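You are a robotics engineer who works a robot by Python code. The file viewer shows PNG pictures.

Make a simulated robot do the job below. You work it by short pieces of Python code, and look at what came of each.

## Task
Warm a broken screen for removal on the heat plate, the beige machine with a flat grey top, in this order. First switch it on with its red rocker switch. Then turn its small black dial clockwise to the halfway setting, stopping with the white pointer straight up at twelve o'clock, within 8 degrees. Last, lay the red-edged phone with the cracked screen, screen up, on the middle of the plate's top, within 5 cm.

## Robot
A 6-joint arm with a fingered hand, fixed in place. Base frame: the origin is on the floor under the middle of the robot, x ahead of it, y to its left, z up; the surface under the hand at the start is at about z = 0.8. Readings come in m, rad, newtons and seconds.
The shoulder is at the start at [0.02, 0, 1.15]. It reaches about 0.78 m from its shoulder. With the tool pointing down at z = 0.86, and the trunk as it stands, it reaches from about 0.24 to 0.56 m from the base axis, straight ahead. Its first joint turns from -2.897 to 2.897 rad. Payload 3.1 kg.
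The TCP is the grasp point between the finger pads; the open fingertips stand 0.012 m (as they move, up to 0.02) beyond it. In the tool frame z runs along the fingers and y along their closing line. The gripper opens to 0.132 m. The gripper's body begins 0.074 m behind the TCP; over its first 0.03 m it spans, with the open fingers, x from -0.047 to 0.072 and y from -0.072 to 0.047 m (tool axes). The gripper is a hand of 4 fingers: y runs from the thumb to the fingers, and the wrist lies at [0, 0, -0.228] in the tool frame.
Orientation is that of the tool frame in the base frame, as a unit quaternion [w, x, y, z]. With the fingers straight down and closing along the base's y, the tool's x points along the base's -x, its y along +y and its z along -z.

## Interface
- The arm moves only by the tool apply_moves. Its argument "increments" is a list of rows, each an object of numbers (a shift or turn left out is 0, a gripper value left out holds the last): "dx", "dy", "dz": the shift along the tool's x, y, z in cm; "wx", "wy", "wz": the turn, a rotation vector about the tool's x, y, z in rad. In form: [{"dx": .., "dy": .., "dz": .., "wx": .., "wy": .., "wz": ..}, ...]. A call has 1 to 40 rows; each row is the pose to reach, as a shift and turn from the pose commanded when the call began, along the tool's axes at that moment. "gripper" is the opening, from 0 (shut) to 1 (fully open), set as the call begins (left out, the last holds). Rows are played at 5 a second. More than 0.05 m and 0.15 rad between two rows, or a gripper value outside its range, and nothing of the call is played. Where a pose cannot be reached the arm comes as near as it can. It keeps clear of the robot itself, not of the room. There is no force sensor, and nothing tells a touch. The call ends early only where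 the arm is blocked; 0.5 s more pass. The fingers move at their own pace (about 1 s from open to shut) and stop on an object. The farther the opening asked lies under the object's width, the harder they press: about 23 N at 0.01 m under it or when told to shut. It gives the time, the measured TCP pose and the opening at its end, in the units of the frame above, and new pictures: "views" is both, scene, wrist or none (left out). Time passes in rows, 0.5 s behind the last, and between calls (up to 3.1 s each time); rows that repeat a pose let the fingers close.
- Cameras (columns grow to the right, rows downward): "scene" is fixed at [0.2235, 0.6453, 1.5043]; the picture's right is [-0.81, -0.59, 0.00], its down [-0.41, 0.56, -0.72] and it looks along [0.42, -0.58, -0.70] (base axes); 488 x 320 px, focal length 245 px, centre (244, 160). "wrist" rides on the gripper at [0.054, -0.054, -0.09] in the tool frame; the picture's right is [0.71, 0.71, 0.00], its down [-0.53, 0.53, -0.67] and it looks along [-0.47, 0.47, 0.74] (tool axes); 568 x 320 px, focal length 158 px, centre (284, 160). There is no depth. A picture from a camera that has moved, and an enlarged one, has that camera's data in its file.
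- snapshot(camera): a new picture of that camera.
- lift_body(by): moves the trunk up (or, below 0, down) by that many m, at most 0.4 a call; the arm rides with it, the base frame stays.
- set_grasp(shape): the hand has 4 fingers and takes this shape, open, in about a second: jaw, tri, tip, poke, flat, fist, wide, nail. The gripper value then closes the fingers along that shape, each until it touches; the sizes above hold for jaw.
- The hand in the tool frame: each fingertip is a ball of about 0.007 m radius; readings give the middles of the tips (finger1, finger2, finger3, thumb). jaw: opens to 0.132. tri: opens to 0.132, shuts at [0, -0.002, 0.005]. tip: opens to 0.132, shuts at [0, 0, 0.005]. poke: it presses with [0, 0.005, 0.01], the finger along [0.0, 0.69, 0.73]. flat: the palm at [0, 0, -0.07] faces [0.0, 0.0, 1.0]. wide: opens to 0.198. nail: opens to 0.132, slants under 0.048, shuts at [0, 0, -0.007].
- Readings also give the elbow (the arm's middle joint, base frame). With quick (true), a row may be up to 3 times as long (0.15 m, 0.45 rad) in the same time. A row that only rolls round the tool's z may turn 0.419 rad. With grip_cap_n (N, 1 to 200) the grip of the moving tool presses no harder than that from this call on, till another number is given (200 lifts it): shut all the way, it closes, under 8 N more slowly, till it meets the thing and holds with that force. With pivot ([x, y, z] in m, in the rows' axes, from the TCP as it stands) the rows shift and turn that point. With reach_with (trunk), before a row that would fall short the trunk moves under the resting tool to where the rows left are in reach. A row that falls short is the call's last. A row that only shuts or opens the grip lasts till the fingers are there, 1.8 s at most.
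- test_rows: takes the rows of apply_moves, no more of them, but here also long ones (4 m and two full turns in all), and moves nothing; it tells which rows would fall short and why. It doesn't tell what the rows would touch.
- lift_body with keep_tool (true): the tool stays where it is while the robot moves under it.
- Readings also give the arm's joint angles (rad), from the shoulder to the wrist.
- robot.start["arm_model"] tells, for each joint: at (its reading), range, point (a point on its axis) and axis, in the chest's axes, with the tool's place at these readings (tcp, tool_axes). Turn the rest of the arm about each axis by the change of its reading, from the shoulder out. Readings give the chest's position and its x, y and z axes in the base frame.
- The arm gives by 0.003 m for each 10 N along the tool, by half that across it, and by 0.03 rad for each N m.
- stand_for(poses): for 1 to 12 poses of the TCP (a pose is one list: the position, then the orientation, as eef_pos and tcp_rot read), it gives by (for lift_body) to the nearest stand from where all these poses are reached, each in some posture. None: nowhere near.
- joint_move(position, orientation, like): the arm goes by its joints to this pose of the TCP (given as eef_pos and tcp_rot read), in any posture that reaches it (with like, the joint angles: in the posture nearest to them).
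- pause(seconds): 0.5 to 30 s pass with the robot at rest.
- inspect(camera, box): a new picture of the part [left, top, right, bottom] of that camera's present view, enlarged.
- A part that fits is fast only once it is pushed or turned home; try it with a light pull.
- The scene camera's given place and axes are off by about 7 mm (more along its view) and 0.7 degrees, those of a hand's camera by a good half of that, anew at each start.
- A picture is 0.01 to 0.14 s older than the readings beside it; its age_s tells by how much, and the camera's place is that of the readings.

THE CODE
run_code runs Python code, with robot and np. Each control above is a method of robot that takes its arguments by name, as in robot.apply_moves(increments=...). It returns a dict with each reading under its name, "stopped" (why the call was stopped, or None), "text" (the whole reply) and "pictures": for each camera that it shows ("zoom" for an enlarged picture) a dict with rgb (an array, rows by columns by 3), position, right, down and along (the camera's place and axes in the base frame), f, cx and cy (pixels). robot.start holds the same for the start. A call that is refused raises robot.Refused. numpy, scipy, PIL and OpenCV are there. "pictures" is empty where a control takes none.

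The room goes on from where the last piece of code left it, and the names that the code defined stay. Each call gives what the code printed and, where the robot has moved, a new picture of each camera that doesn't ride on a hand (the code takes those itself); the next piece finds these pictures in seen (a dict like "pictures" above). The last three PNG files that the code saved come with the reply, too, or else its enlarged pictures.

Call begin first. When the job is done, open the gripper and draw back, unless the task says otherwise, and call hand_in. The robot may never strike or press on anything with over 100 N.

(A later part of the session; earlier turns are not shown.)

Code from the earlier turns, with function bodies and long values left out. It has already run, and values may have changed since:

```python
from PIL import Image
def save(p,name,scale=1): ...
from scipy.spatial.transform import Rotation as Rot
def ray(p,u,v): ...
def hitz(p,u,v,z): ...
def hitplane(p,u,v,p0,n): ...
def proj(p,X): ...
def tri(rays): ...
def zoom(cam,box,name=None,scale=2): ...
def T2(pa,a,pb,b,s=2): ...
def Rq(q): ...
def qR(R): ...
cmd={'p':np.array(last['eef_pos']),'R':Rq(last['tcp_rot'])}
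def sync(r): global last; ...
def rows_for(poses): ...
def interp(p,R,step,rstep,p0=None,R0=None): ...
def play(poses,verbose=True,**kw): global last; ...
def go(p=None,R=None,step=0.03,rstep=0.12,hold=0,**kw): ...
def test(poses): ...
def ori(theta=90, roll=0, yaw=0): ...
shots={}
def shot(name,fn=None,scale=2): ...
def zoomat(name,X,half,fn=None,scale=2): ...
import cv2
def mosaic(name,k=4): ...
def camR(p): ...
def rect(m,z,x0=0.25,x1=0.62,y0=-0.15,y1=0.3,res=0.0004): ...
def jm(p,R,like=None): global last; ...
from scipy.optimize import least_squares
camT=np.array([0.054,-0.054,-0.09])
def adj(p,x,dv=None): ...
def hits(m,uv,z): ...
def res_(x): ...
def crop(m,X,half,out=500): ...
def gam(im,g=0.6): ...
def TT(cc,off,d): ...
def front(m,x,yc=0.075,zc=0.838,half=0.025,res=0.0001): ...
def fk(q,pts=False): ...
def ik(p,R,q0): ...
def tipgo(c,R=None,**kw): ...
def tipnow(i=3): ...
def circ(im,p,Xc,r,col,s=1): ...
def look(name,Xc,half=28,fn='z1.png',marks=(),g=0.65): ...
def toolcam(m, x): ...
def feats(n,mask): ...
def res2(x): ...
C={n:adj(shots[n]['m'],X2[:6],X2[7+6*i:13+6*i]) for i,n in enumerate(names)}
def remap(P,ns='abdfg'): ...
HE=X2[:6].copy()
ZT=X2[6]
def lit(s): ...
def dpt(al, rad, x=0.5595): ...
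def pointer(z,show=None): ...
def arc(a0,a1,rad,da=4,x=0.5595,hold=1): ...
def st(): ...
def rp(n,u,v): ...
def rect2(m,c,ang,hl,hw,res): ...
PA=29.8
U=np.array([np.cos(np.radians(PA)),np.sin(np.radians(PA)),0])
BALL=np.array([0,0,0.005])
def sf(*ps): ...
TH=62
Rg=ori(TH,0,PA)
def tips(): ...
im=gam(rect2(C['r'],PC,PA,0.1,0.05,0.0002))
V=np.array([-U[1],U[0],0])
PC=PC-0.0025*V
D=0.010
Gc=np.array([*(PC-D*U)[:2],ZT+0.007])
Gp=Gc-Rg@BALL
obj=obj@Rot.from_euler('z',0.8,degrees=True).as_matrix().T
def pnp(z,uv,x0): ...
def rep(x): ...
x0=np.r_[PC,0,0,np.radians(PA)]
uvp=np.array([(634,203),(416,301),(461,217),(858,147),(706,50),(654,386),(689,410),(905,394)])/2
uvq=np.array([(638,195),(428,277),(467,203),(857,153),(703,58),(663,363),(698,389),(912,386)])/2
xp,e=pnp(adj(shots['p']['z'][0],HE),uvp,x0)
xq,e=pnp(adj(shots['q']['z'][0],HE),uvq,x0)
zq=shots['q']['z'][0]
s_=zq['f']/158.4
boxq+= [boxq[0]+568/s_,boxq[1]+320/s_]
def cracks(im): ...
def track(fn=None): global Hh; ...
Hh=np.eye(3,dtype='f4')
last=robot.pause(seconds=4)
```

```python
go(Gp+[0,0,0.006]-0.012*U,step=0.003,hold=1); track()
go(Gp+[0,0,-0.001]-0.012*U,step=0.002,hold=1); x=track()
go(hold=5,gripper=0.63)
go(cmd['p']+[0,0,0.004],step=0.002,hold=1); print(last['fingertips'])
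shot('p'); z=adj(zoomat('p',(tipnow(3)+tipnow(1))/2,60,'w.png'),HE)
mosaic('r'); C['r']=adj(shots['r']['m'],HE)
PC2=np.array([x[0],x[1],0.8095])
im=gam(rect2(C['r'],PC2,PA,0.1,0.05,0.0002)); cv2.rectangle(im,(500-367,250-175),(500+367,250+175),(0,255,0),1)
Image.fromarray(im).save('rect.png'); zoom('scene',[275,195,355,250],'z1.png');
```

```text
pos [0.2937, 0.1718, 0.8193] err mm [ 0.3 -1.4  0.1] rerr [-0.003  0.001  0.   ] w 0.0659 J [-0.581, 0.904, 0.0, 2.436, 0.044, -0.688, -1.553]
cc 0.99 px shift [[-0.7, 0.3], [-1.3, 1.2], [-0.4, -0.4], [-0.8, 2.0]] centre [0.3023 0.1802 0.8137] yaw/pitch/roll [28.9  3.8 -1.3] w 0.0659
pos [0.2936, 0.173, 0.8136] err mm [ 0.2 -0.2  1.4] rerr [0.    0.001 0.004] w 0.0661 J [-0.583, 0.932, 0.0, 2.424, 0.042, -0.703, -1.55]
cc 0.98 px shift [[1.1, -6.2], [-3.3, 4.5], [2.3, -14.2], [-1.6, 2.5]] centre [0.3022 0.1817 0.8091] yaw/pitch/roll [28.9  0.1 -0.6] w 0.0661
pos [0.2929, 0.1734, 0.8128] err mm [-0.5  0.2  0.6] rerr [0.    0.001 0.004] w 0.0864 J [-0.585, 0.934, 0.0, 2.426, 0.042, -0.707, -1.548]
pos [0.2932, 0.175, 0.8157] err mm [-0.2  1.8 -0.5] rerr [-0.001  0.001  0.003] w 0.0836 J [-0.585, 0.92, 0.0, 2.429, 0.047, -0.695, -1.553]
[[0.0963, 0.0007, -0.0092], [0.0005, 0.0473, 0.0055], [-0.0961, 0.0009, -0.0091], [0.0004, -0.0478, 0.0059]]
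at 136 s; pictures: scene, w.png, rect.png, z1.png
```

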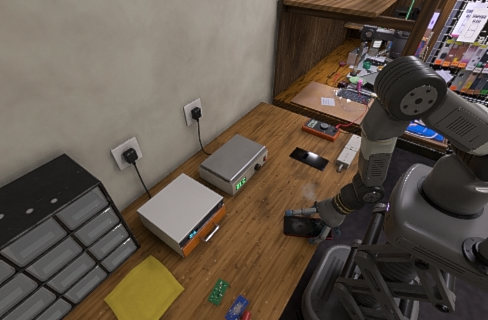

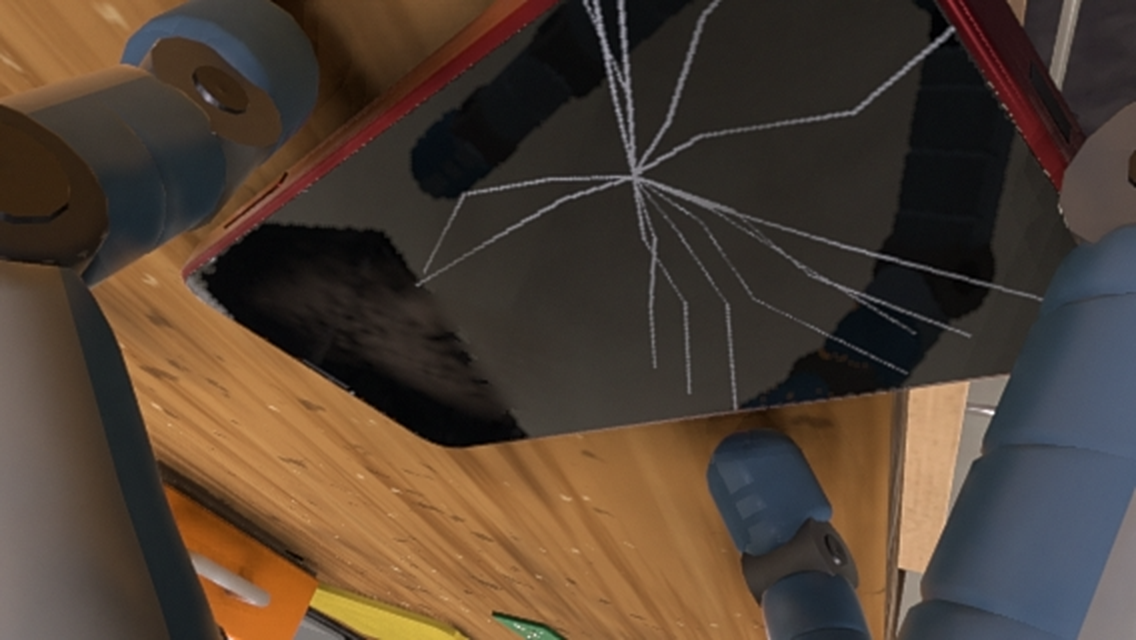

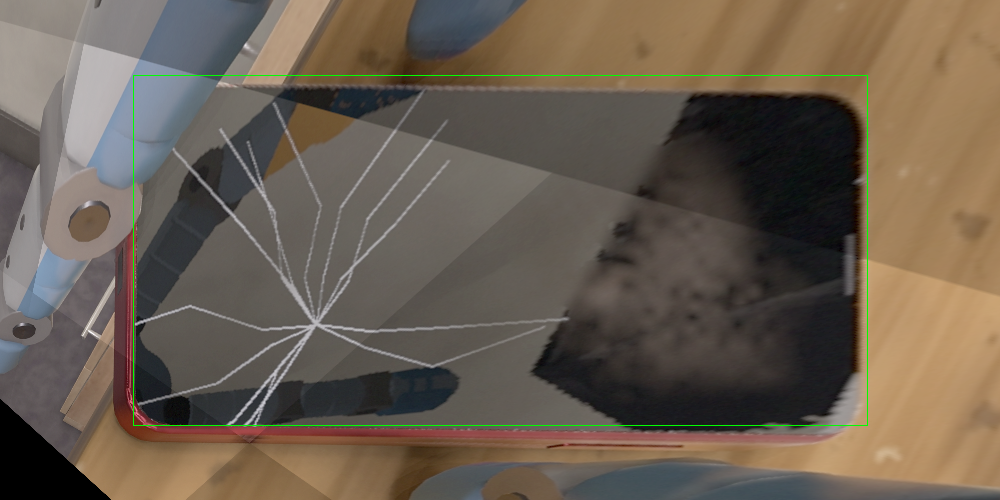

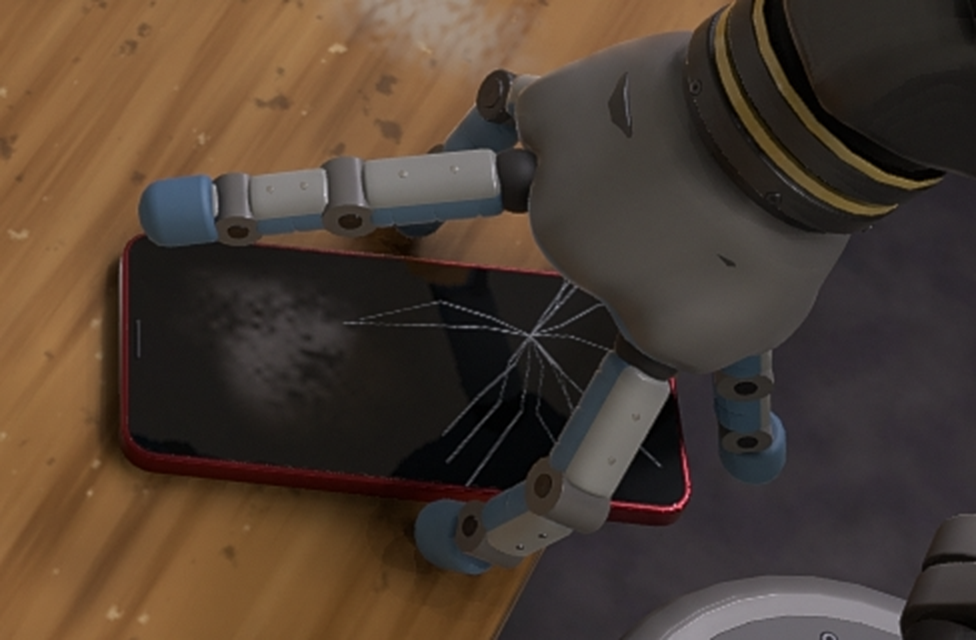

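```python
def phone(x0,fn=None,box=None):
    # fit the phone's pose by aligning the crack pattern with the reference crop
    z=adj(zoom('wrist',np.round(boxq),fn),HE)
    def Hof(zz,x):
        o=np.array([[-.06,-.03,0],[.03,-.03,0],[.03,.03,0],[-.06,.03,0]])
        return np.array([proj(zz,x[:3]+Rot.from_rotvec(x[3:]).apply(k))-0.5 for k in o],'f4')
    H0=cv2.getPerspectiveTransform(Hof(adj(zq,HE),xq),Hof(z,x0)).astype('f4')
    mk=np.zeros((320,568),'u1'); cv2.fillPoly(mk,[np.array([(205,142),(230,92),(292,25),(380,5),(465,45),(480,150),(462,195),(330,192)])],255)
    a=cracks(zq['rgb'])*(mk>0); b=cracks(z['rgb'])
    for sg,mode in ((5,cv2.MOTION_HOMOGRAPHY),(2,cv2.MOTION_HOMOGRAPHY),(0.3,cv2.MOTION_HOMOGRAPHY)):
        m2=cv2.warpPerspective(mk,H0,(568,320))
        c,H0=cv2.findTransformECC(cv2.GaussianBlur(a,(0,0),sg),cv2.GaussianBlur(b*(m2>0),(0,0),sg),H0,mode,(3,100,1e-6),None,1)
    uv=cv2.perspectiveTransform(uvq[None].astype('f4')-0.5,H0)[0]+0.5
    x,e=pnp(z,uv,x0)
    tc=toolcam(z,HE); Rt=camR(z)@camR(tc).T; pt=z['position']-Rt@tc['position']
    Rph=Rot.from_rotvec(x[3:]).as_matrix(); ball=Rph.T@(pt+Rt@BALL-x[:3])
    print('cc %.2f'%c,rep(x),'pinch in phone frame mm',(ball*1000).round(1),'w',last['grip_width'])
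    return x
xa=phone(np.r_[0.3025,0.1805,0.8093,0,0,np.radians(28.9)])
PA=28.9; U=np.array([np.cos(np.radians(PA)),np.sin(np.radians(PA)),0]); V=np.array([-U[1],U[0],0]); Rg=ori(TH,0,PA)
go(cmd['p']+0.004*U-0.001*V,Rg,step=0.002,hold=1); xa=phone(xa); print(last['fingertips'])
go(cmd['p']+0.004*U,Rg,step=0.002,hold=1); xa=phone(xa,'w.png'); print(last['fingertips'])
zoom('scene',[305,210,345,240],'z1.png');
```

```text
cc 0.97 centre [0.3024 0.1797 0.8099] yaw/pitch/roll [29.4  0.6  0.2] pinch in phone frame mm [-7.2 -0.1  2.1] w 0.0836
pos [0.2972, 0.1742, 0.8163] err mm [-0.2 -0.1  0.1] rerr [-0.001 -0.002  0.002] w 0.0843 J [-0.588, 0.92, 0.0, 2.417, 0.061, -0.686, -1.546]
cc 0.97 centre [0.3025 0.1803 0.809 ] yaw/pitch/roll [29.   0.3 -0.3] pinch in phone frame mm [-4.1 -1.6  3.6] w 0.0843
[[0.096, -0.0006, -0.0099], [0.0005, 0.0473, 0.0055], [-0.0961, 0.0009, -0.0091], [0.0004, -0.0478, 0.0059]]
pos [0.3016, 0.1779, 0.8158] err mm [ 0.7  1.7 -0.4] rerr [-0.001 -0.002  0.002] w 0.0843 J [-0.586, 0.92, 0.0, 2.405, 0.061, -0.675, -1.548]
cc 0.96 centre [0.3033 0.1791 0.8092] yaw/pitch/roll [29.1  0.3 -0.5] pinch in phone frame mm [-1.2 -1.9  3.5] w 0.0843
[[0.096, -0.0006, -0.0099], [0.0005, 0.0473, 0.0055], [-0.0961, 0.0009, -0.0091], [0.0004, -0.0478, 0.0059]]
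at 137 s; pictures: scene, w.png, z1.png
```

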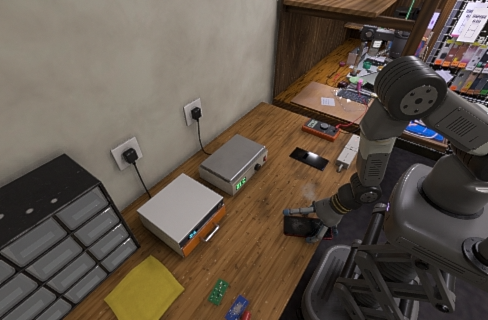

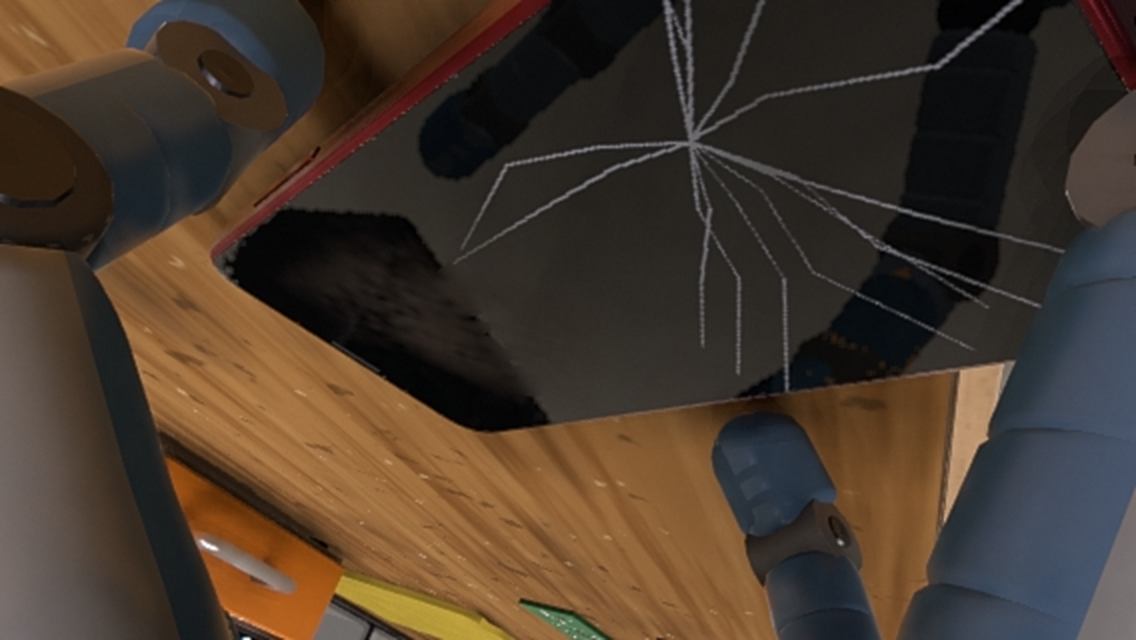

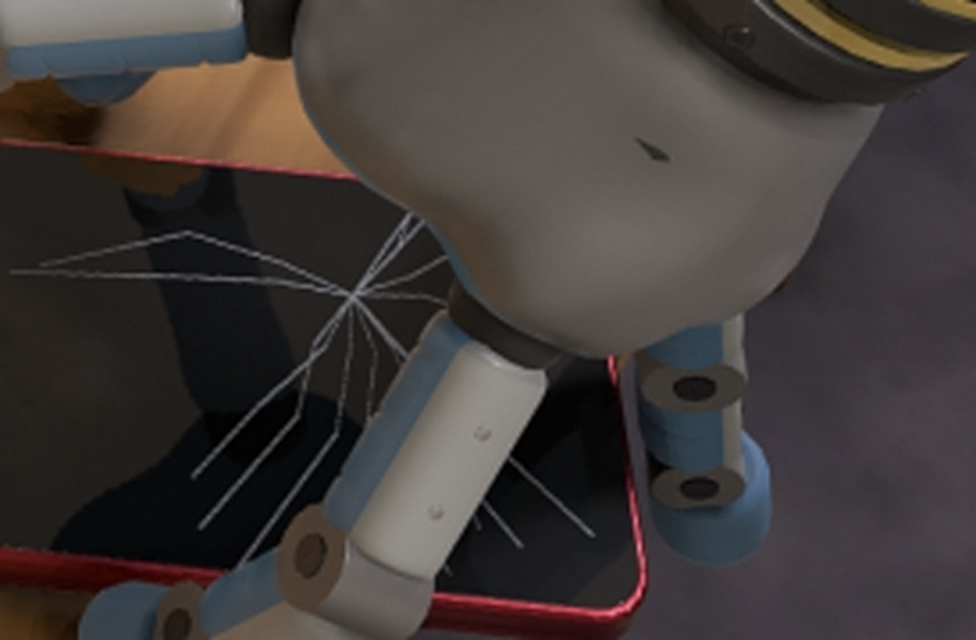

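```python
G3=cmd['p']-0.001*U+0.001*V; G3[2]=Gp[2]
go(G3+[0,0,0.002],hold=2,gripper=0.58)
go(G3+[0,0,-0.0045],step=0.003,hold=1); xa=phone(xa); print(last['fingertips'])
go(hold=6,gripper=0.47,grip_cap_n=7); xa=phone(xa,'w.png'); print(last['fingertips'])
go(G3+[0,0,0.008],step=0.004,hold=1); xa=phone(xa+[0,0,0.007,0,0,0],'w2.png'); print(last['fingertips'])
zoom('scene',[275,195,355,250],'z1.png');
```

```text
pos [0.2997, 0.1768, 0.8149] err mm [ 0.2  0.2 -0.3] rerr [-0.001 -0.002  0.002] w 0.0717 J [-0.59, 0.923, 0.0, 2.405, 0.065, -0.679, -1.546]
pos [0.2999, 0.1765, 0.8124] err mm [ 0.4 -0.1  3.7] rerr [ 0.009 -0.008  0.002] w 0.0756 J [-0.585, 0.941, 0.0, 2.398, 0.052, -0.698, -1.539]
cc 0.96 centre [0.3032 0.1785 0.8091] yaw/pitch/roll [29.   0.1 -0.4] pinch in phone frame mm [-1.2 -0.7 -0.4] w 0.0756
[[0.0957, -0.0002, -0.0095], [0.0, 0.0454, 0.005], [-0.0961, 0.0009, -0.0091], [0.0001, -0.0434, 0.005]]
pos [0.2995, 0.1764, 0.8126] err mm [-0.  -0.2  3.9] rerr [ 0.005 -0.005  0.   ] w 0.0669 J [-0.588, 0.939, 0.0, 2.398, 0.059, -0.689, -1.541]
cc 0.97 centre [0.3062 0.1821 0.81  ] yaw/pitch/roll [28.8 -0.8 -0.4] pinch in phone frame mm [-5.6 -0.7 -0.9] w 0.0669
[[0.0865, -0.0002, -0.0027], [-0.0001, 0.0413, 0.0049], [-0.0795, 0.0003, 0.0025], [-0.0002, -0.0396, 0.0054]]
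pos [0.2988, 0.1758, 0.8221] err mm [-0.7 -0.8  0.9] rerr [ 0.002 -0.001  0.   ] w 0.0588 J [-0.59, 0.897, 0.0, 2.417, 0.065, -0.663, -1.546]
cc 0.96 centre [0.309  0.1824 0.8064] yaw/pitch/roll [29.5  3.   0.9] pinch in phone frame mm [-9.1 -0.3  9.9] w 0.0588
[[0.0951, -0.0002, -0.0085], [-0.0003, 0.0354, 0.0053], [-0.0929, -0.0005, -0.0058], [-0.0009, -0.0372, 0.0049]]
at 142 s; pictures: scene, w.png, w2.png, z1.png
```

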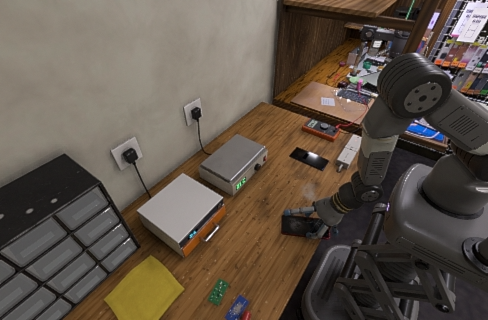

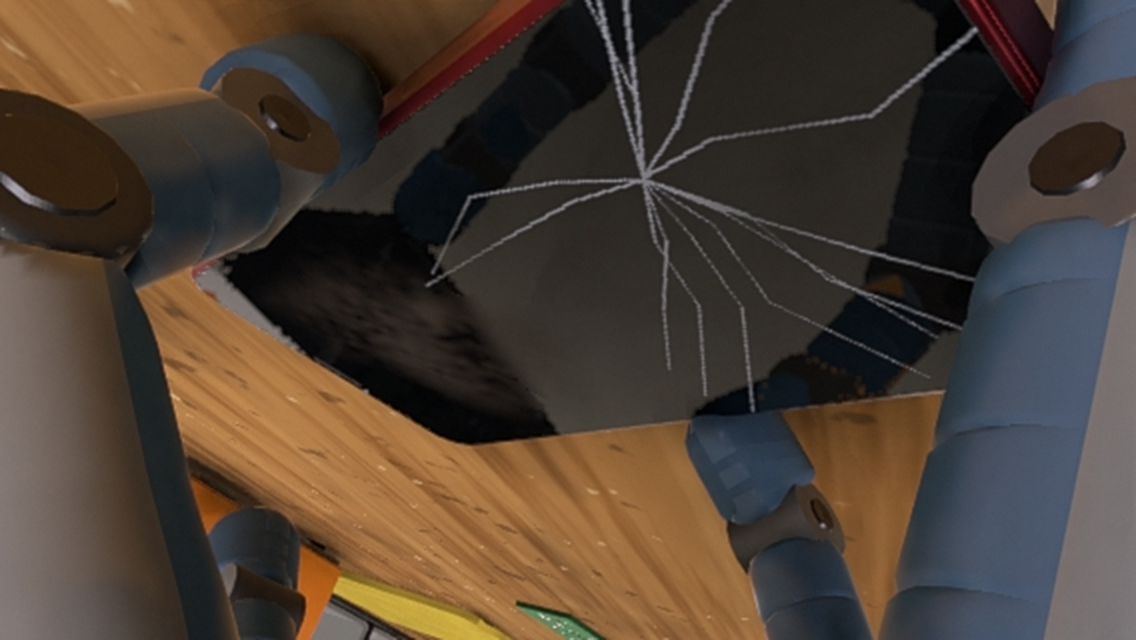

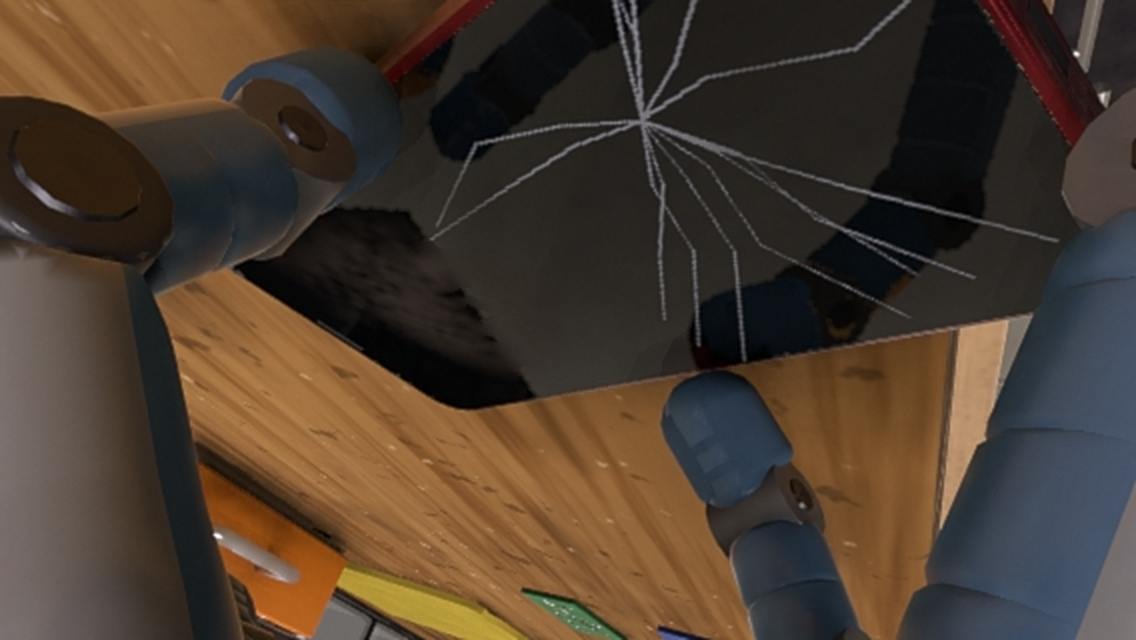

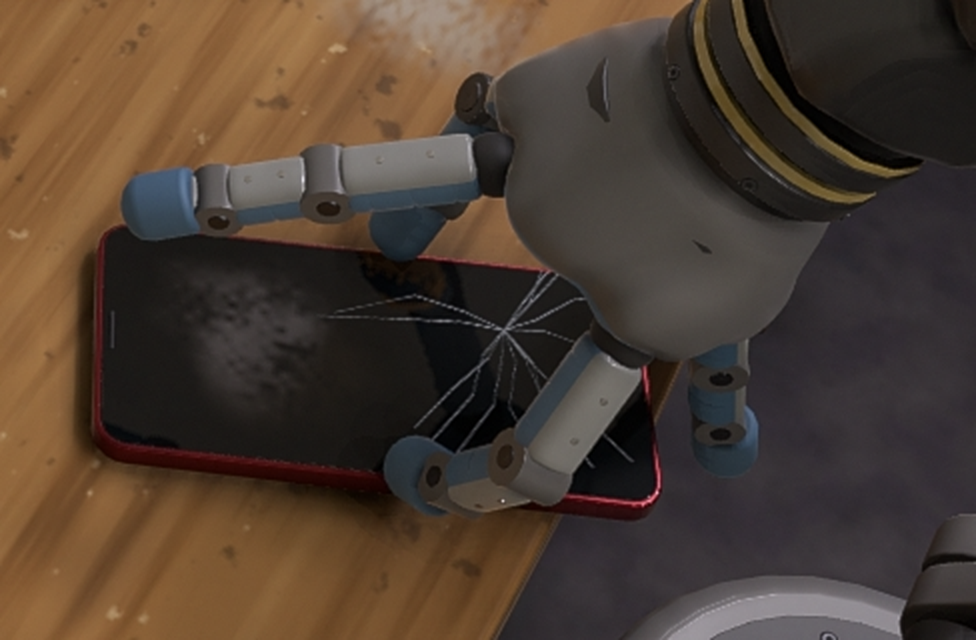

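```python
go(hold=4,gripper=0.68)
go(G3+[0,0,0.004],step=0.003,hold=1)
xa=phone(np.r_[0.308,0.1825,0.8093,0,0,np.radians(29.3)],'w.png')
def qs(p,R):
    out=[]
    j1=-np.arctan2((p-0.228*R[:,2])[1],(p-0.228*R[:,2])[0]-0.02)
    for j5,j6 in [(0.5,1.5),(-0.5,1.5),(0.5,-1.5),(-0.5,-1.5),(2.3,1.5),(-2.3,1.5),(2.3,-1.5),(-2.3,-1.5)]:
        q,e=ik(p,R,[j1,1.3,0,1.5,j5,j6,0]); q[[4,6]]=(q[[4,6]]+np.pi)%(2*np.pi)-np.pi
        if e<1e-5 and not any(np.allclose(q,o,atol=0.01) for o in out): out.append(q)
    return out
for p,yaw in [([0.224,0.163,0.806],-40),([0.18,0.20,0.806],-40),([0.224,0.163,0.90],-40),([0.40,0.14,0.91],-35),([0.555,0.115,0.882],-25)]:
    R=ori(0,225,yaw); p=np.array(p); print(p,yaw,sf((p,R)),'cam',(R@camT).round(3),[q.round(2).tolist() for q in qs(p,R)])
print(ik(G3+[-0.035,0,0],Rg,last['joint angles']))
```

```text
pos [0.3, 0.176, 0.8204] err mm [ 0.5 -0.6 -0.8] rerr [-0.001  0.001 -0.001] w 0.0896 J [-0.59, 0.899, 0.0, 2.417, 0.065, -0.663, -1.546]
pos [0.2996, 0.1752, 0.8173] err mm [ 0.1 -1.4  0.1] rerr [-0.001  0.001 -0.001] w 0.0896 J [-0.588, 0.913, 0.0, 2.41, 0.063, -0.67, -1.546]
cc 0.97 centre [0.3089 0.1817 0.811 ] yaw/pitch/roll [29.1  0.9  0.3] pinch in phone frame mm [-7.1  0.7  2.9] w 0.0896
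[0.224 0.163 0.806] -40 by: -0.2 cam [-0.069  0.058  0.076] [[-1.48, 2.85, 0.0, -0.9, -1.32, 2.13, -1.9], [-1.48, 1.72, 0.0, 1.39, -0.97, 1.59, -0.81], [-1.48, 2.85, 0.0, -0.89, 1.83, -2.13, 1.24], [-1.48, 1.72, 0.0, 1.39, -0.97, -4.69, -0.81], [-1.48, 1.72, 0.0, 1.39, 2.18, -1.59, 2.33]]
[0.18  0.2   0.806] -40 by: 0.0 cam [-0.069  0.058  0.076] [[-1.62, 1.76, 0.0, 1.21, -0.84, 1.69, -0.92], [-1.61, 2.71, 0.0, -0.71, 1.93, -2.24, 1.33], [-1.62, 1.76, 0.0, 1.21, -0.84, -4.59, -0.92], [-1.62, 1.76, 0.0, 1.21, 2.31, -1.69, 2.22]]
[0.224 0.163 0.9  ] -40 by: 0.0 cam [-0.069  0.058  0.076] [[-1.48, 1.37, 0.0, 1.77, -0.97, 1.57, -0.79], [-1.48, 2.88, 0.0, -1.28, 1.59, -2.18, 0.82], [-1.48, 1.37, 0.0, 1.77, -0.97, -4.71, -0.79], [-1.48, 1.37, 0.0, 1.77, 2.18, -1.57, 2.36]]
[0.4  0.14 0.91] -35 by: 0.0 cam [-0.074  0.052  0.076] [[-0.95, 1.35, 0.0, 1.71, -1.58, 1.57, -0.87], [-0.95, 1.35, 0.0, 1.71, 1.56, -1.57, 2.27], [-0.95, 1.35, 0.0, 1.71, -1.58, -4.71, -0.87]]
[0.555 0.115 0.882] -25 by: -0.1 cam [-0.082  0.038  0.076] [[-0.57, 1.52, 0.0, 1.32, -2.11, 1.41, -1.05], [-0.57, 2.58, 0.0, -0.83, -1.69, 1.02, -2.14], [-0.57, 1.52, 0.0, 1.32, 1.03, -1.41, 2.1]]
(array([-0.6885,  0.9476,  0.    ,  2.4947,  0.1215, -0.7848, -1.4936]), np.float64(2.776715536779297e-09))
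at 145 s; pictures: scene, w.png
```

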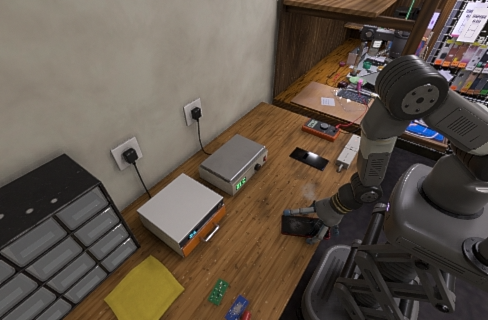

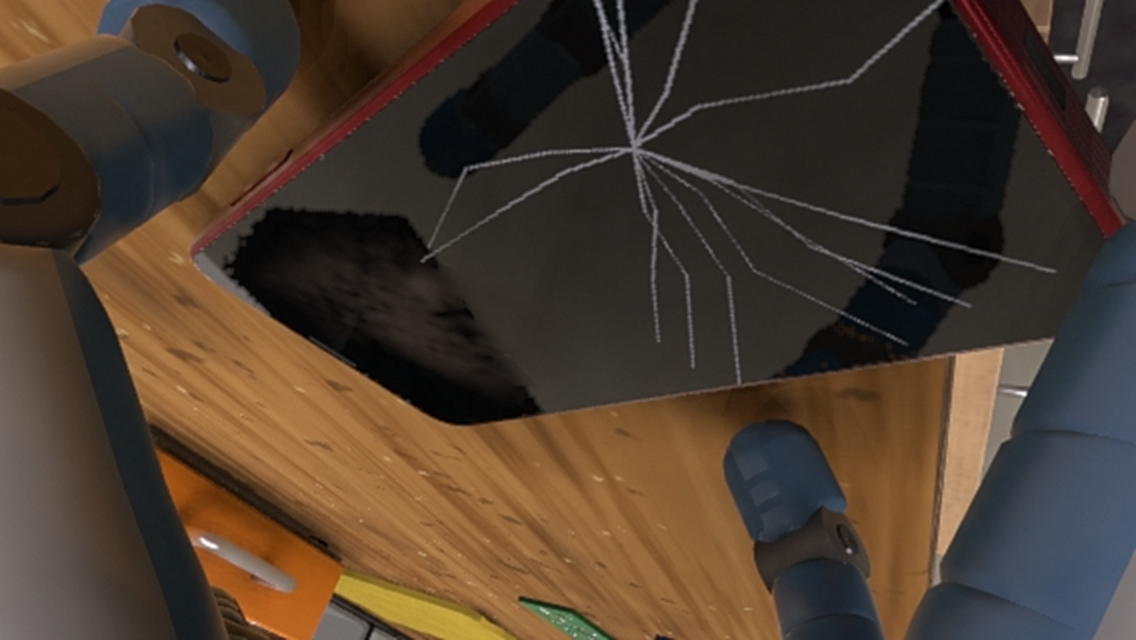

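```python
for n in 'lm':
    pts={'l':[(690,10),(540,420)],'m':[(515,10),(415,320)]}[n]
    print([hitz(C[n],2*u,2*v,ZT).round(4) for u,v in pts])
G4=G3-0.006*U-0.0005*V
go(G4+[0,0,0.003],step=0.003,gripper=0.61,hold=1)
go(G4+[0,0,-0.003],step=0.003,hold=1)
go(hold=6,gripper=0.47,grip_cap_n=6); xa=phone(np.r_[xa[:2],0.8093,0,0,xa[5]]); print(last['fingertips'])
go(G4+[0,0,0.0015],step=0.003)
go(G4+[-0.015,0,0.0015],step=0.003,hold=1); xa=phone(xa+[-0.015,0,0.001,0,0,0]); print(last['fingertips'])
dx=0.2795-xa[0]; print(dx)
go(cmd['p']+[max(dx,-0.018),0,0],step=0.003,hold=1); xa=phone(xa+[dx,0,0,0,0,0],'w.png'); print(last['fingertips'])
zoom('scene',[280,195,360,250],'z1.png');
```

```text
[array([0.2526, 0.0763, 0.8017]), array([0.2485, 0.4589, 0.8017])]
[array([0.252 , 0.251 , 0.8017]), array([0.2536, 0.032 , 0.8017])]
pos [0.2936, 0.1732, 0.817] err mm [-0.9 -0.1  0.8] rerr [-0.001  0.001 -0.001] w 0.0804 J [-0.59, 0.92, 0.0, 2.429, 0.063, -0.698, -1.543]
pos [0.2948, 0.1746, 0.812] err mm [0.3 1.3 1.8] rerr [ 0.005 -0.     0.001] w 0.0804 J [-0.588, 0.937, 0.0, 2.419, 0.056, -0.707, -1.538]
pos [0.2946, 0.175, 0.8119] err mm [0.1 1.7 1.7] rerr [ 0.005 -0.     0.003] w 0.0676 J [-0.588, 0.937, 0.0, 2.421, 0.054, -0.709, -1.536]
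cc 0.93 centre [0.3083 0.1835 0.8098] yaw/pitch/roll [26.8 -1.2 -0.7] pinch in phone frame mm [-14.6  -2.1  -0.5] w 0.0676
[[0.0861, 0.0009, -0.0008], [0.0, 0.0418, 0.0048], [-0.0816, -0.0004, 0.0014], [0.0006, -0.0379, 0.0053]]
pos [0.2949, 0.1732, 0.8143] err mm [ 0.4 -0.1 -0.4] rerr [ 0.001 -0.001  0.002] w 0.0668 J [-0.586, 0.927, 0.0, 2.424, 0.059, -0.698, -1.543]
pos [0.2801, 0.1727, 0.8153] err mm [ 0.6 -0.6  0.6] rerr [ 0.001 -0.001  0.002] w 0.0667 J [-0.628, 0.934, 0.0, 2.468, 0.086, -0.747, -1.524]
cc 0.95 centre [0.2924 0.1808 0.8128] yaw/pitch/roll [27.9  0.6 -0.5] pinch in phone frame mm [-12.8  -0.9  -1.1] w 0.0667
[[0.0761, 0.0002, 0.0042], [-0.0002, 0.0407, 0.0055], [-0.0822, 0.0001, 0.0008], [-0.0007, -0.0392, 0.0053]]
-0.012913155276273569
pos [0.2666, 0.1736, 0.8163] err mm [-0.   0.3  1.6] rerr [ 0.001 -0.001  0.002] w 0.0667 J [-0.67, 0.939, 0.0, 2.505, 0.11, -0.789, -1.501]
cc 0.94 centre [0.2799 0.1823 0.8115] yaw/pitch/roll [27.4  0.2 -1.1] pinch in phone frame mm [-13.6  -1.1  -0.5] w 0.0667
[[0.0761, 0.0002, 0.0042], [-0.0002, 0.0407, 0.0055], [-0.0825, 0.0004, 0.0], [-0.0007, -0.0392, 0.0053]]
at 152 s; pictures: scene, w.png, z1.png
```

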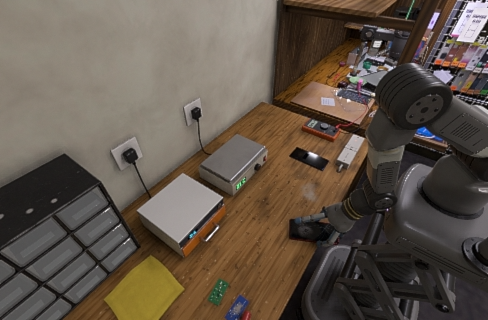

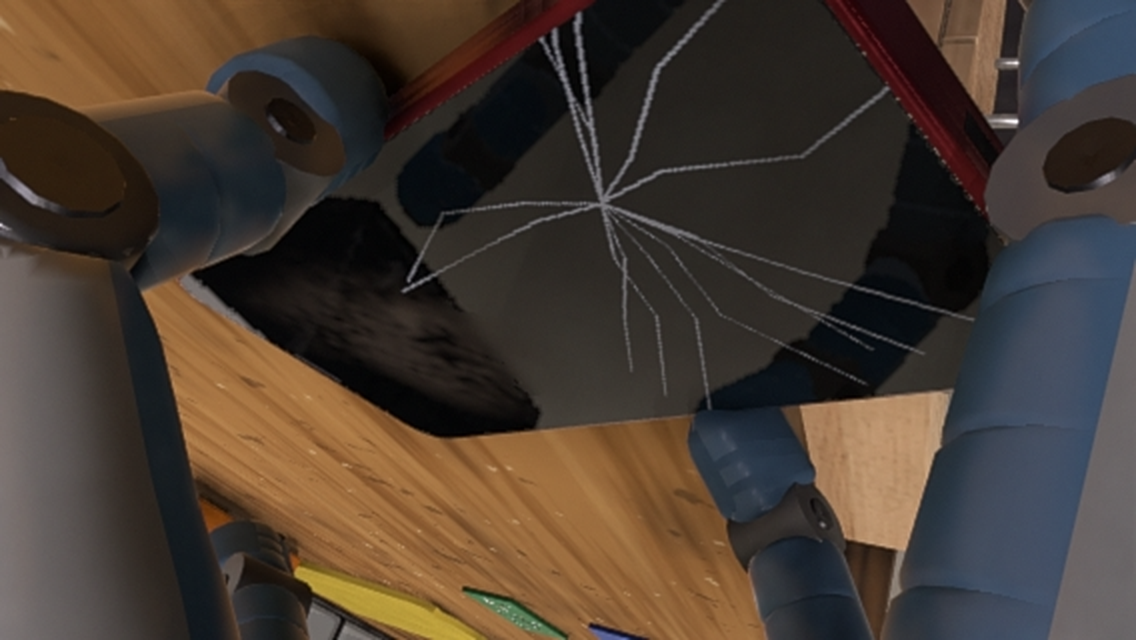

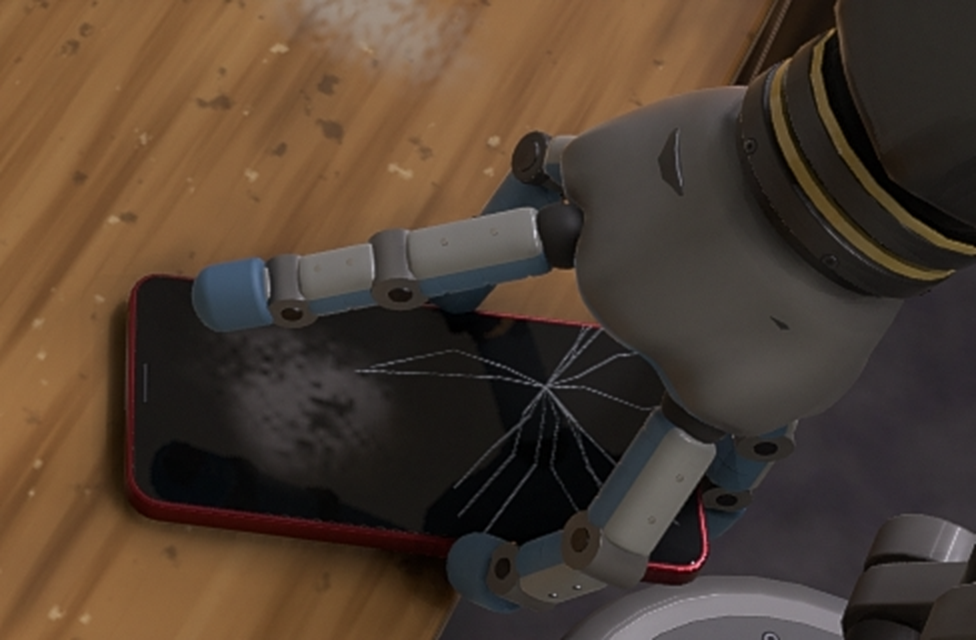

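```python
go(cmd['p']+[0,0,-0.003],step=0.002,hold=1)
go(hold=5,gripper=0.70); print(last['fingertips'])
xa=phone(np.r_[xa[:2],0.8093,0,0,xa[5]])
go(cmd['p']+[0,0,0.012],step=0.004,hold=0); xa=phone(xa)
p1=cmd['p']+[0,0,0.02]; p2=p1+[0.010,0.005,0.03]; p3=p2+[0.04,0.02,0.025]
test([(p1,Rg),(p2,Rg),(p3,Rg)])
go(p1,step=0.008); go(p2,step=0.01); go(p3,step=0.02,hold=1)
shot('s','w.png'); zoom('scene',[280,195,360,250],'z1.png');
```

```text
pos [0.2669, 0.174, 0.8134] err mm [0.3 0.7 1.7] rerr [ 0.002 -0.001  0.   ] w 0.0666 J [-0.668, 0.949, 0.0, 2.498, 0.106, -0.794, -1.501]
pos [0.2667, 0.1738, 0.813] err mm [0.1 0.5 1.3] rerr [-0.003 -0.001  0.001] w 0.0934 J [-0.67, 0.951, 0.0, 2.498, 0.11, -0.794, -1.501]
[[0.0952, 0.0, -0.0081], [-0.001, 0.0525, 0.0046], [-0.0929, -0.0003, -0.0069], [0.0, -0.053, 0.0056]]
cc 0.93 centre [0.2802 0.1829 0.8102] yaw/pitch/roll [27.3 -0.7 -0.4] pinch in phone frame mm [-14.   -1.4  -1.5] w 0.0934
pos [0.2672, 0.1743, 0.824] err mm [0.6 1.  0.3] rerr [-0.001 -0.     0.002] w 0.0934 J [-0.67, 0.897, 0.0, 2.522, 0.112, -0.766, -1.506]
cc 0.96 centre [0.28   0.1813 0.8112] yaw/pitch/roll [28.1  0.8  0.3] pinch in phone frame mm [-12.8  -1.2   9. ] w 0.0934
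every row is in reach
fingertips at the last pose, as now bent (base frame): [[0.24, 0.156, 0.861], [0.293, 0.246, 0.894], [0.386, 0.237, 0.949], [0.344, 0.153, 0.894]]
pos [0.2662, 0.1738, 0.8427] err mm [-0.4  0.5 -1. ] rerr [0.001 0.    0.002] w 0.0934 J [-0.67, 0.803, 0.0, 2.56, 0.119, -0.71, -1.515]
pos [0.2787, 0.1804, 0.8727] err mm [ 2.1  2.1 -1. ] rerr [-0.    -0.001 -0.001] w 0.0934 J [-0.656, 0.653, 0.0, 2.564, 0.134, -0.565, -1.55]
pos [0.3171, 0.1979, 0.8991] err mm [ 0.5 -0.4  0.4] rerr [-0.003  0.002 -0.001] w 0.0934 J [-0.623, 0.569, 0.0, 2.424, 0.166, -0.342, -1.621]
at 160 s; pictures: scene, w.png, z1.png
```

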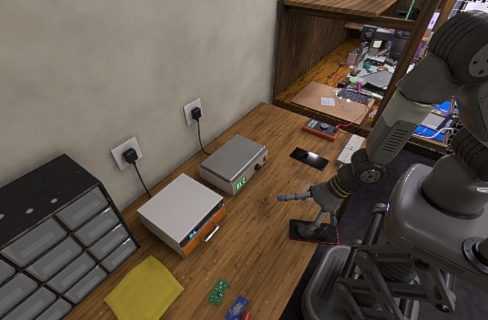

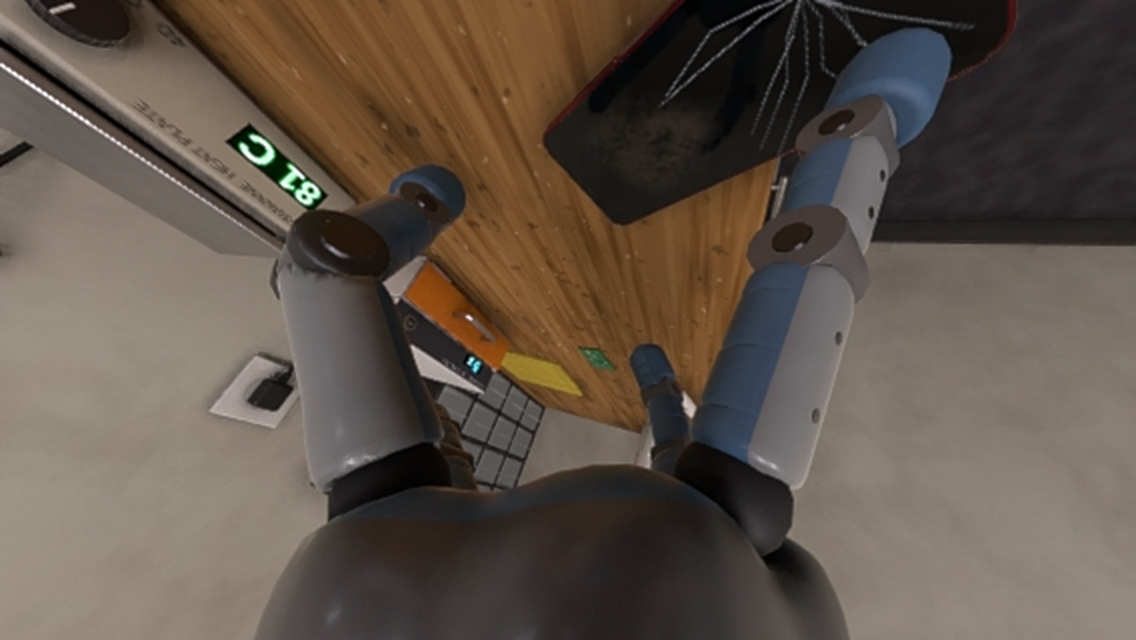

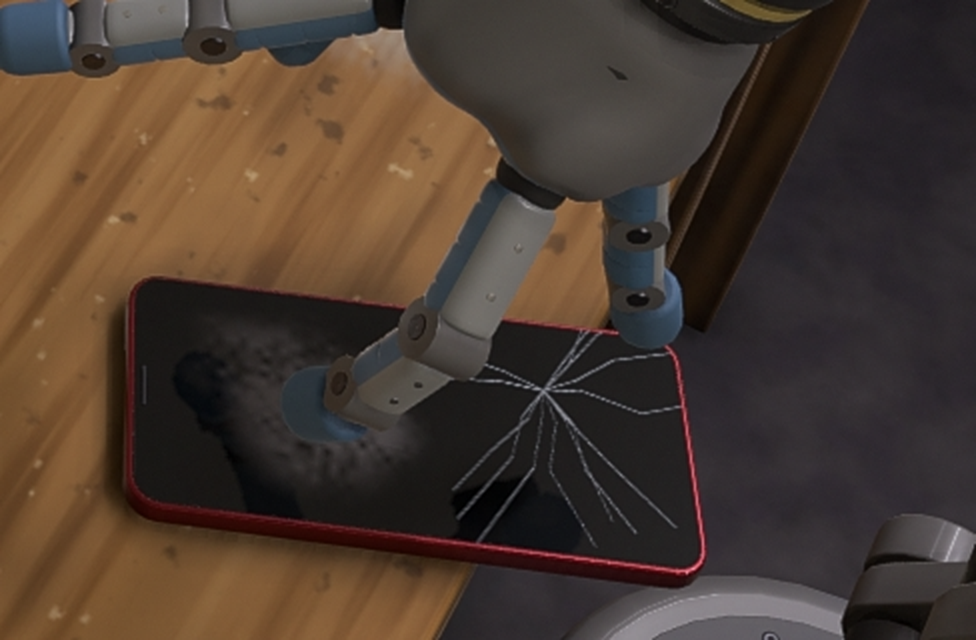

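```python
print('bottle',hitz(C['k'],2*925,2*408,ZT),'pen',hitz(C['k'],2*865,2*338,ZT),hitz(C['k'],2*945,2*353,ZT))
for z in (0.75,0.7,0.6): print('handle end if z',z,hitz(C['k'],2*725,2*110,z))
go([0.36,0.20,0.96],ori(50,0,PA),step=0.025)
go([0.40,0.20,1.02],ori(35,0,PA),step=0.025)
last=robot.set_grasp(shape='jaw'); go(hold=3,gripper=0.30,grip_cap_n=15)
Rc=ori(0,225,-40); p=np.array([0.33,0.17,1.02]); q,e=ik(p,Rc,[-1.3,1.0,0,2,-1.2,1.57,-0.8]); print(q,e)
q0=np.array(last['joint angles'])
for t in np.linspace(0,1,7): print(fk(q0+(q-q0)*t)[0].round(3),fk(q0+(q-q0)*t,True)[2][5].round(3))
```

```text
bottle [0.3464 0.7368 0.8017] pen [0.3142 0.5354 0.8017] [0.2848 0.6321 0.8017]
handle end if z 0.75 [0.2463 0.2853 0.75  ]
handle end if z 0.7 [0.2428 0.3076 0.7   ]
handle end if z 0.6 [0.2357 0.3521 0.6   ]
pos [0.36, 0.2002, 0.9606] err mm [0.  0.2 0.6] rerr [-0.004  0.001  0.002] w 0.0934 J [-0.548, 0.415, 0.0, 2.45, 0.072, -0.421, -1.606]
pos [0.3991, 0.2006, 1.021] err mm [-0.9  0.6  1. ] rerr [-0.002 -0.003  0.005] w 0.0934 J [-0.463, 0.339, 0.0, 2.478, -0.061, -0.637, -1.55]
pos [0.3988, 0.2006, 1.0207] err mm [-1.2  0.6  0.7] rerr [-0.002 -0.003  0.005] w 0.0392 J [-0.464, 0.34, 0.0, 2.478, -0.059, -0.637, -1.55]
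[-1.1664  0.9792  0.      1.9242 -1.2846  1.6387 -1.0147] 3.292750351531032e-09
[0.399 0.2   1.021] [0.236 0.109 1.152]
[0.333 0.224 0.943] [0.24  0.145 1.136]
[0.278 0.201 0.893] [0.237 0.183 1.117]
[0.259 0.155 0.88 ] [0.227 0.221 1.096]
[0.277 0.12  0.903] [0.21  0.257 1.072]
[0.311 0.123 0.954] [0.186 0.289 1.047]
[0.33 0.17 1.02] [0.155 0.316 1.02 ]
at 166 s; pictures: scene
```

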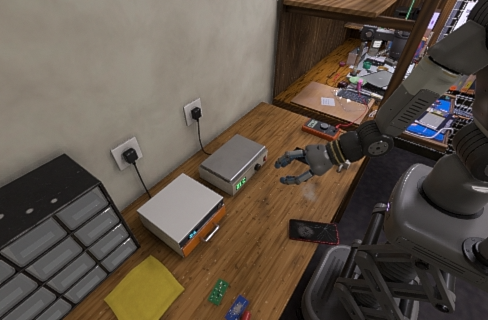

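```python
test([(np.array([0.42,0.19,1.02]),ori(0,0,20)),(np.array([0.42,0.19,1.02]),ori(0,110,10)),(np.array([0.40,0.18,1.02]),ori(0,200,-10)),(np.array([0.33,0.17,1.0]),Rc),(np.array([0.16,0.21,0.93]),Rc),(np.array([0.16,0.21,0.806]),Rc),(np.array([0.222,0.172,0.806]),Rc),(np.array([0.222,0.172,0.90]),Rc),(np.array([0.555,0.12,0.91]),ori(0,225,-25)),(np.array([0.555,0.12,0.882]),ori(0,225,-25))]);
```

```text
would fall short: row 3, 4, 5, 6, 7, 8, 9, 10 (row 3: joint 6 at its end (1 is at the shoulder); short by 0.008 m and 1.728 rad; another posture of the arm reaches the last pose; with reach_with the robot looks for a place from which the rows are in reach)
fingertips at the last pose, as now bent (base frame): [[0.551, 0.1, 0.901], [0.551, 0.1, 0.863], [0.567, 0.134, 0.863], [0.567, 0.135, 0.901]]
at 166 s; pictures: scene
```

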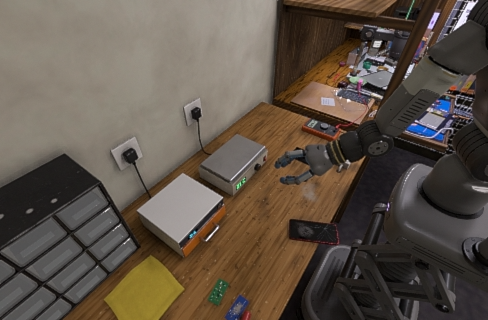

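```python
go([0.42,0.19,1.02],ori(0,0,20))
go([0.42,0.19,1.02],ori(0,110,10))
test([(np.array([0.40,0.18,1.02]),ori(0,200,-10)),(np.array([0.33,0.17,1.0]),Rc),(np.array([0.16,0.21,0.93]),Rc),(np.array([0.16,0.21,0.806]),Rc),(np.array([0.222,0.172,0.806]),Rc),(np.array([0.222,0.172,0.90]),Rc),(np.array([0.555,0.12,0.91]),ori(0,225,-25)),(np.array([0.555,0.12,0.882]),ori(0,225,-25))]);
```

```text
pos [0.4193, 0.1903, 1.0195] err mm [-0.7  0.3 -0.5] rerr [-0.     0.003  0.001] w 0.0392 J [-0.539, 0.906, 0.0, 2.44, 0.194, -1.772, -1.531]
pos [0.4204, 0.1893, 1.0211] err mm [ 0.4 -0.7  1.1] rerr [ 0.001  0.001 -0.003] w 0.0392 J [-0.709, 0.902, 0.0, 2.386, 0.539, -1.695, 0.428]
every row is in reach
fingertips at the last pose, as now bent (base frame): [[0.551, 0.1, 0.901], [0.551, 0.1, 0.863], [0.567, 0.134, 0.863], [0.568, 0.135, 0.901]]
at 171 s; pictures: scene
```

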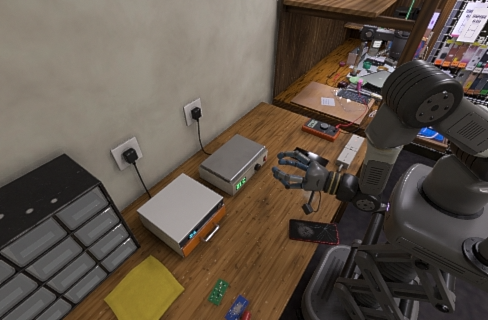

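```python
go([0.40,0.18,1.02],ori(0,200,-10))
go([0.33,0.17,1.0],Rc)
go([0.17,0.215,0.93],Rc)
go([0.17,0.215,0.88],Rc,step=0.015,hold=2)
print(last['text'])
mosaic('u'); C['u']=adj(shots['u']['m'],HE); save(C['u'],'w.png',0.5)
PC=np.array([0.280,0.182,0.8093]); PA=27.6
im=gam(rect2(C['u'],PC,PA,0.1,0.05,0.0002)); cv2.rectangle(im,(500-367,250-175),(500+367,250+175),(0,255,0),1)
Image.fromarray(im).save('rect.png')
```

```text
pos [0.3992, 0.1799, 1.0185] err mm [-0.8 -0.1 -1.5] rerr [ 0.002 -0.002 -0.004] w 0.0392 J [-0.956, 0.911, 0.0, 2.244, 1.131, -1.578, 1.936]
pos [0.3299, 0.1708, 1.0008] err mm [-0.1  0.8  0.8] rerr [0.001 0.    0.003] w 0.0392 J [-1.169, 1.04, 0.0, 1.895, 1.859, -1.628, 2.162]
pos [0.1699, 0.2149, 0.9314] err mm [-0.1 -0.1  1.4] rerr [-0.002  0.001 -0.003] w 0.0392 J [-1.637, 1.306, 0.0, 1.635, 2.328, -1.71, 2.211]
pos [0.1705, 0.2153, 0.8793] err mm [ 0.5  0.3 -0.7] rerr [-0.002  0.001 -0.003] w 0.0392 J [-1.637, 1.487, 0.0, 1.464, 2.328, -1.702, 2.218]
t: 179.8
eef_pos: [0.1705, 0.2153, 0.8793]
tcp_rot: [-0.029, 0.521, -0.478, 0.707]
grip_width: 0.0392
shape: jaw
fingertips: [[0.0268, 0.0006, 0.0051], [-0.0005, 0.027, 0.0049], [-0.0254, -0.0002, 0.005], [-0.0002, -0.0268, 0.0052]]
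joint angles: [-1.637, 1.487, 0.0, 1.464, 2.328, -1.702, 2.218]
elbow: [0.002, 0.2762, 1.1403]
joints allow a turn about the tool's z of: [0.698, -5.236]
trunk travel left (down, up): [-0.275, 0.111]
chest position: [0.0004, 0.0017, 1.1478]
chest axes: [[1.0, 0.0, -0.0001], [0.0, 1.0, -0.0019], [0.0001, 0.0019, 1.0]]
at 180 s; pictures: scene, w.png, rect.png
```

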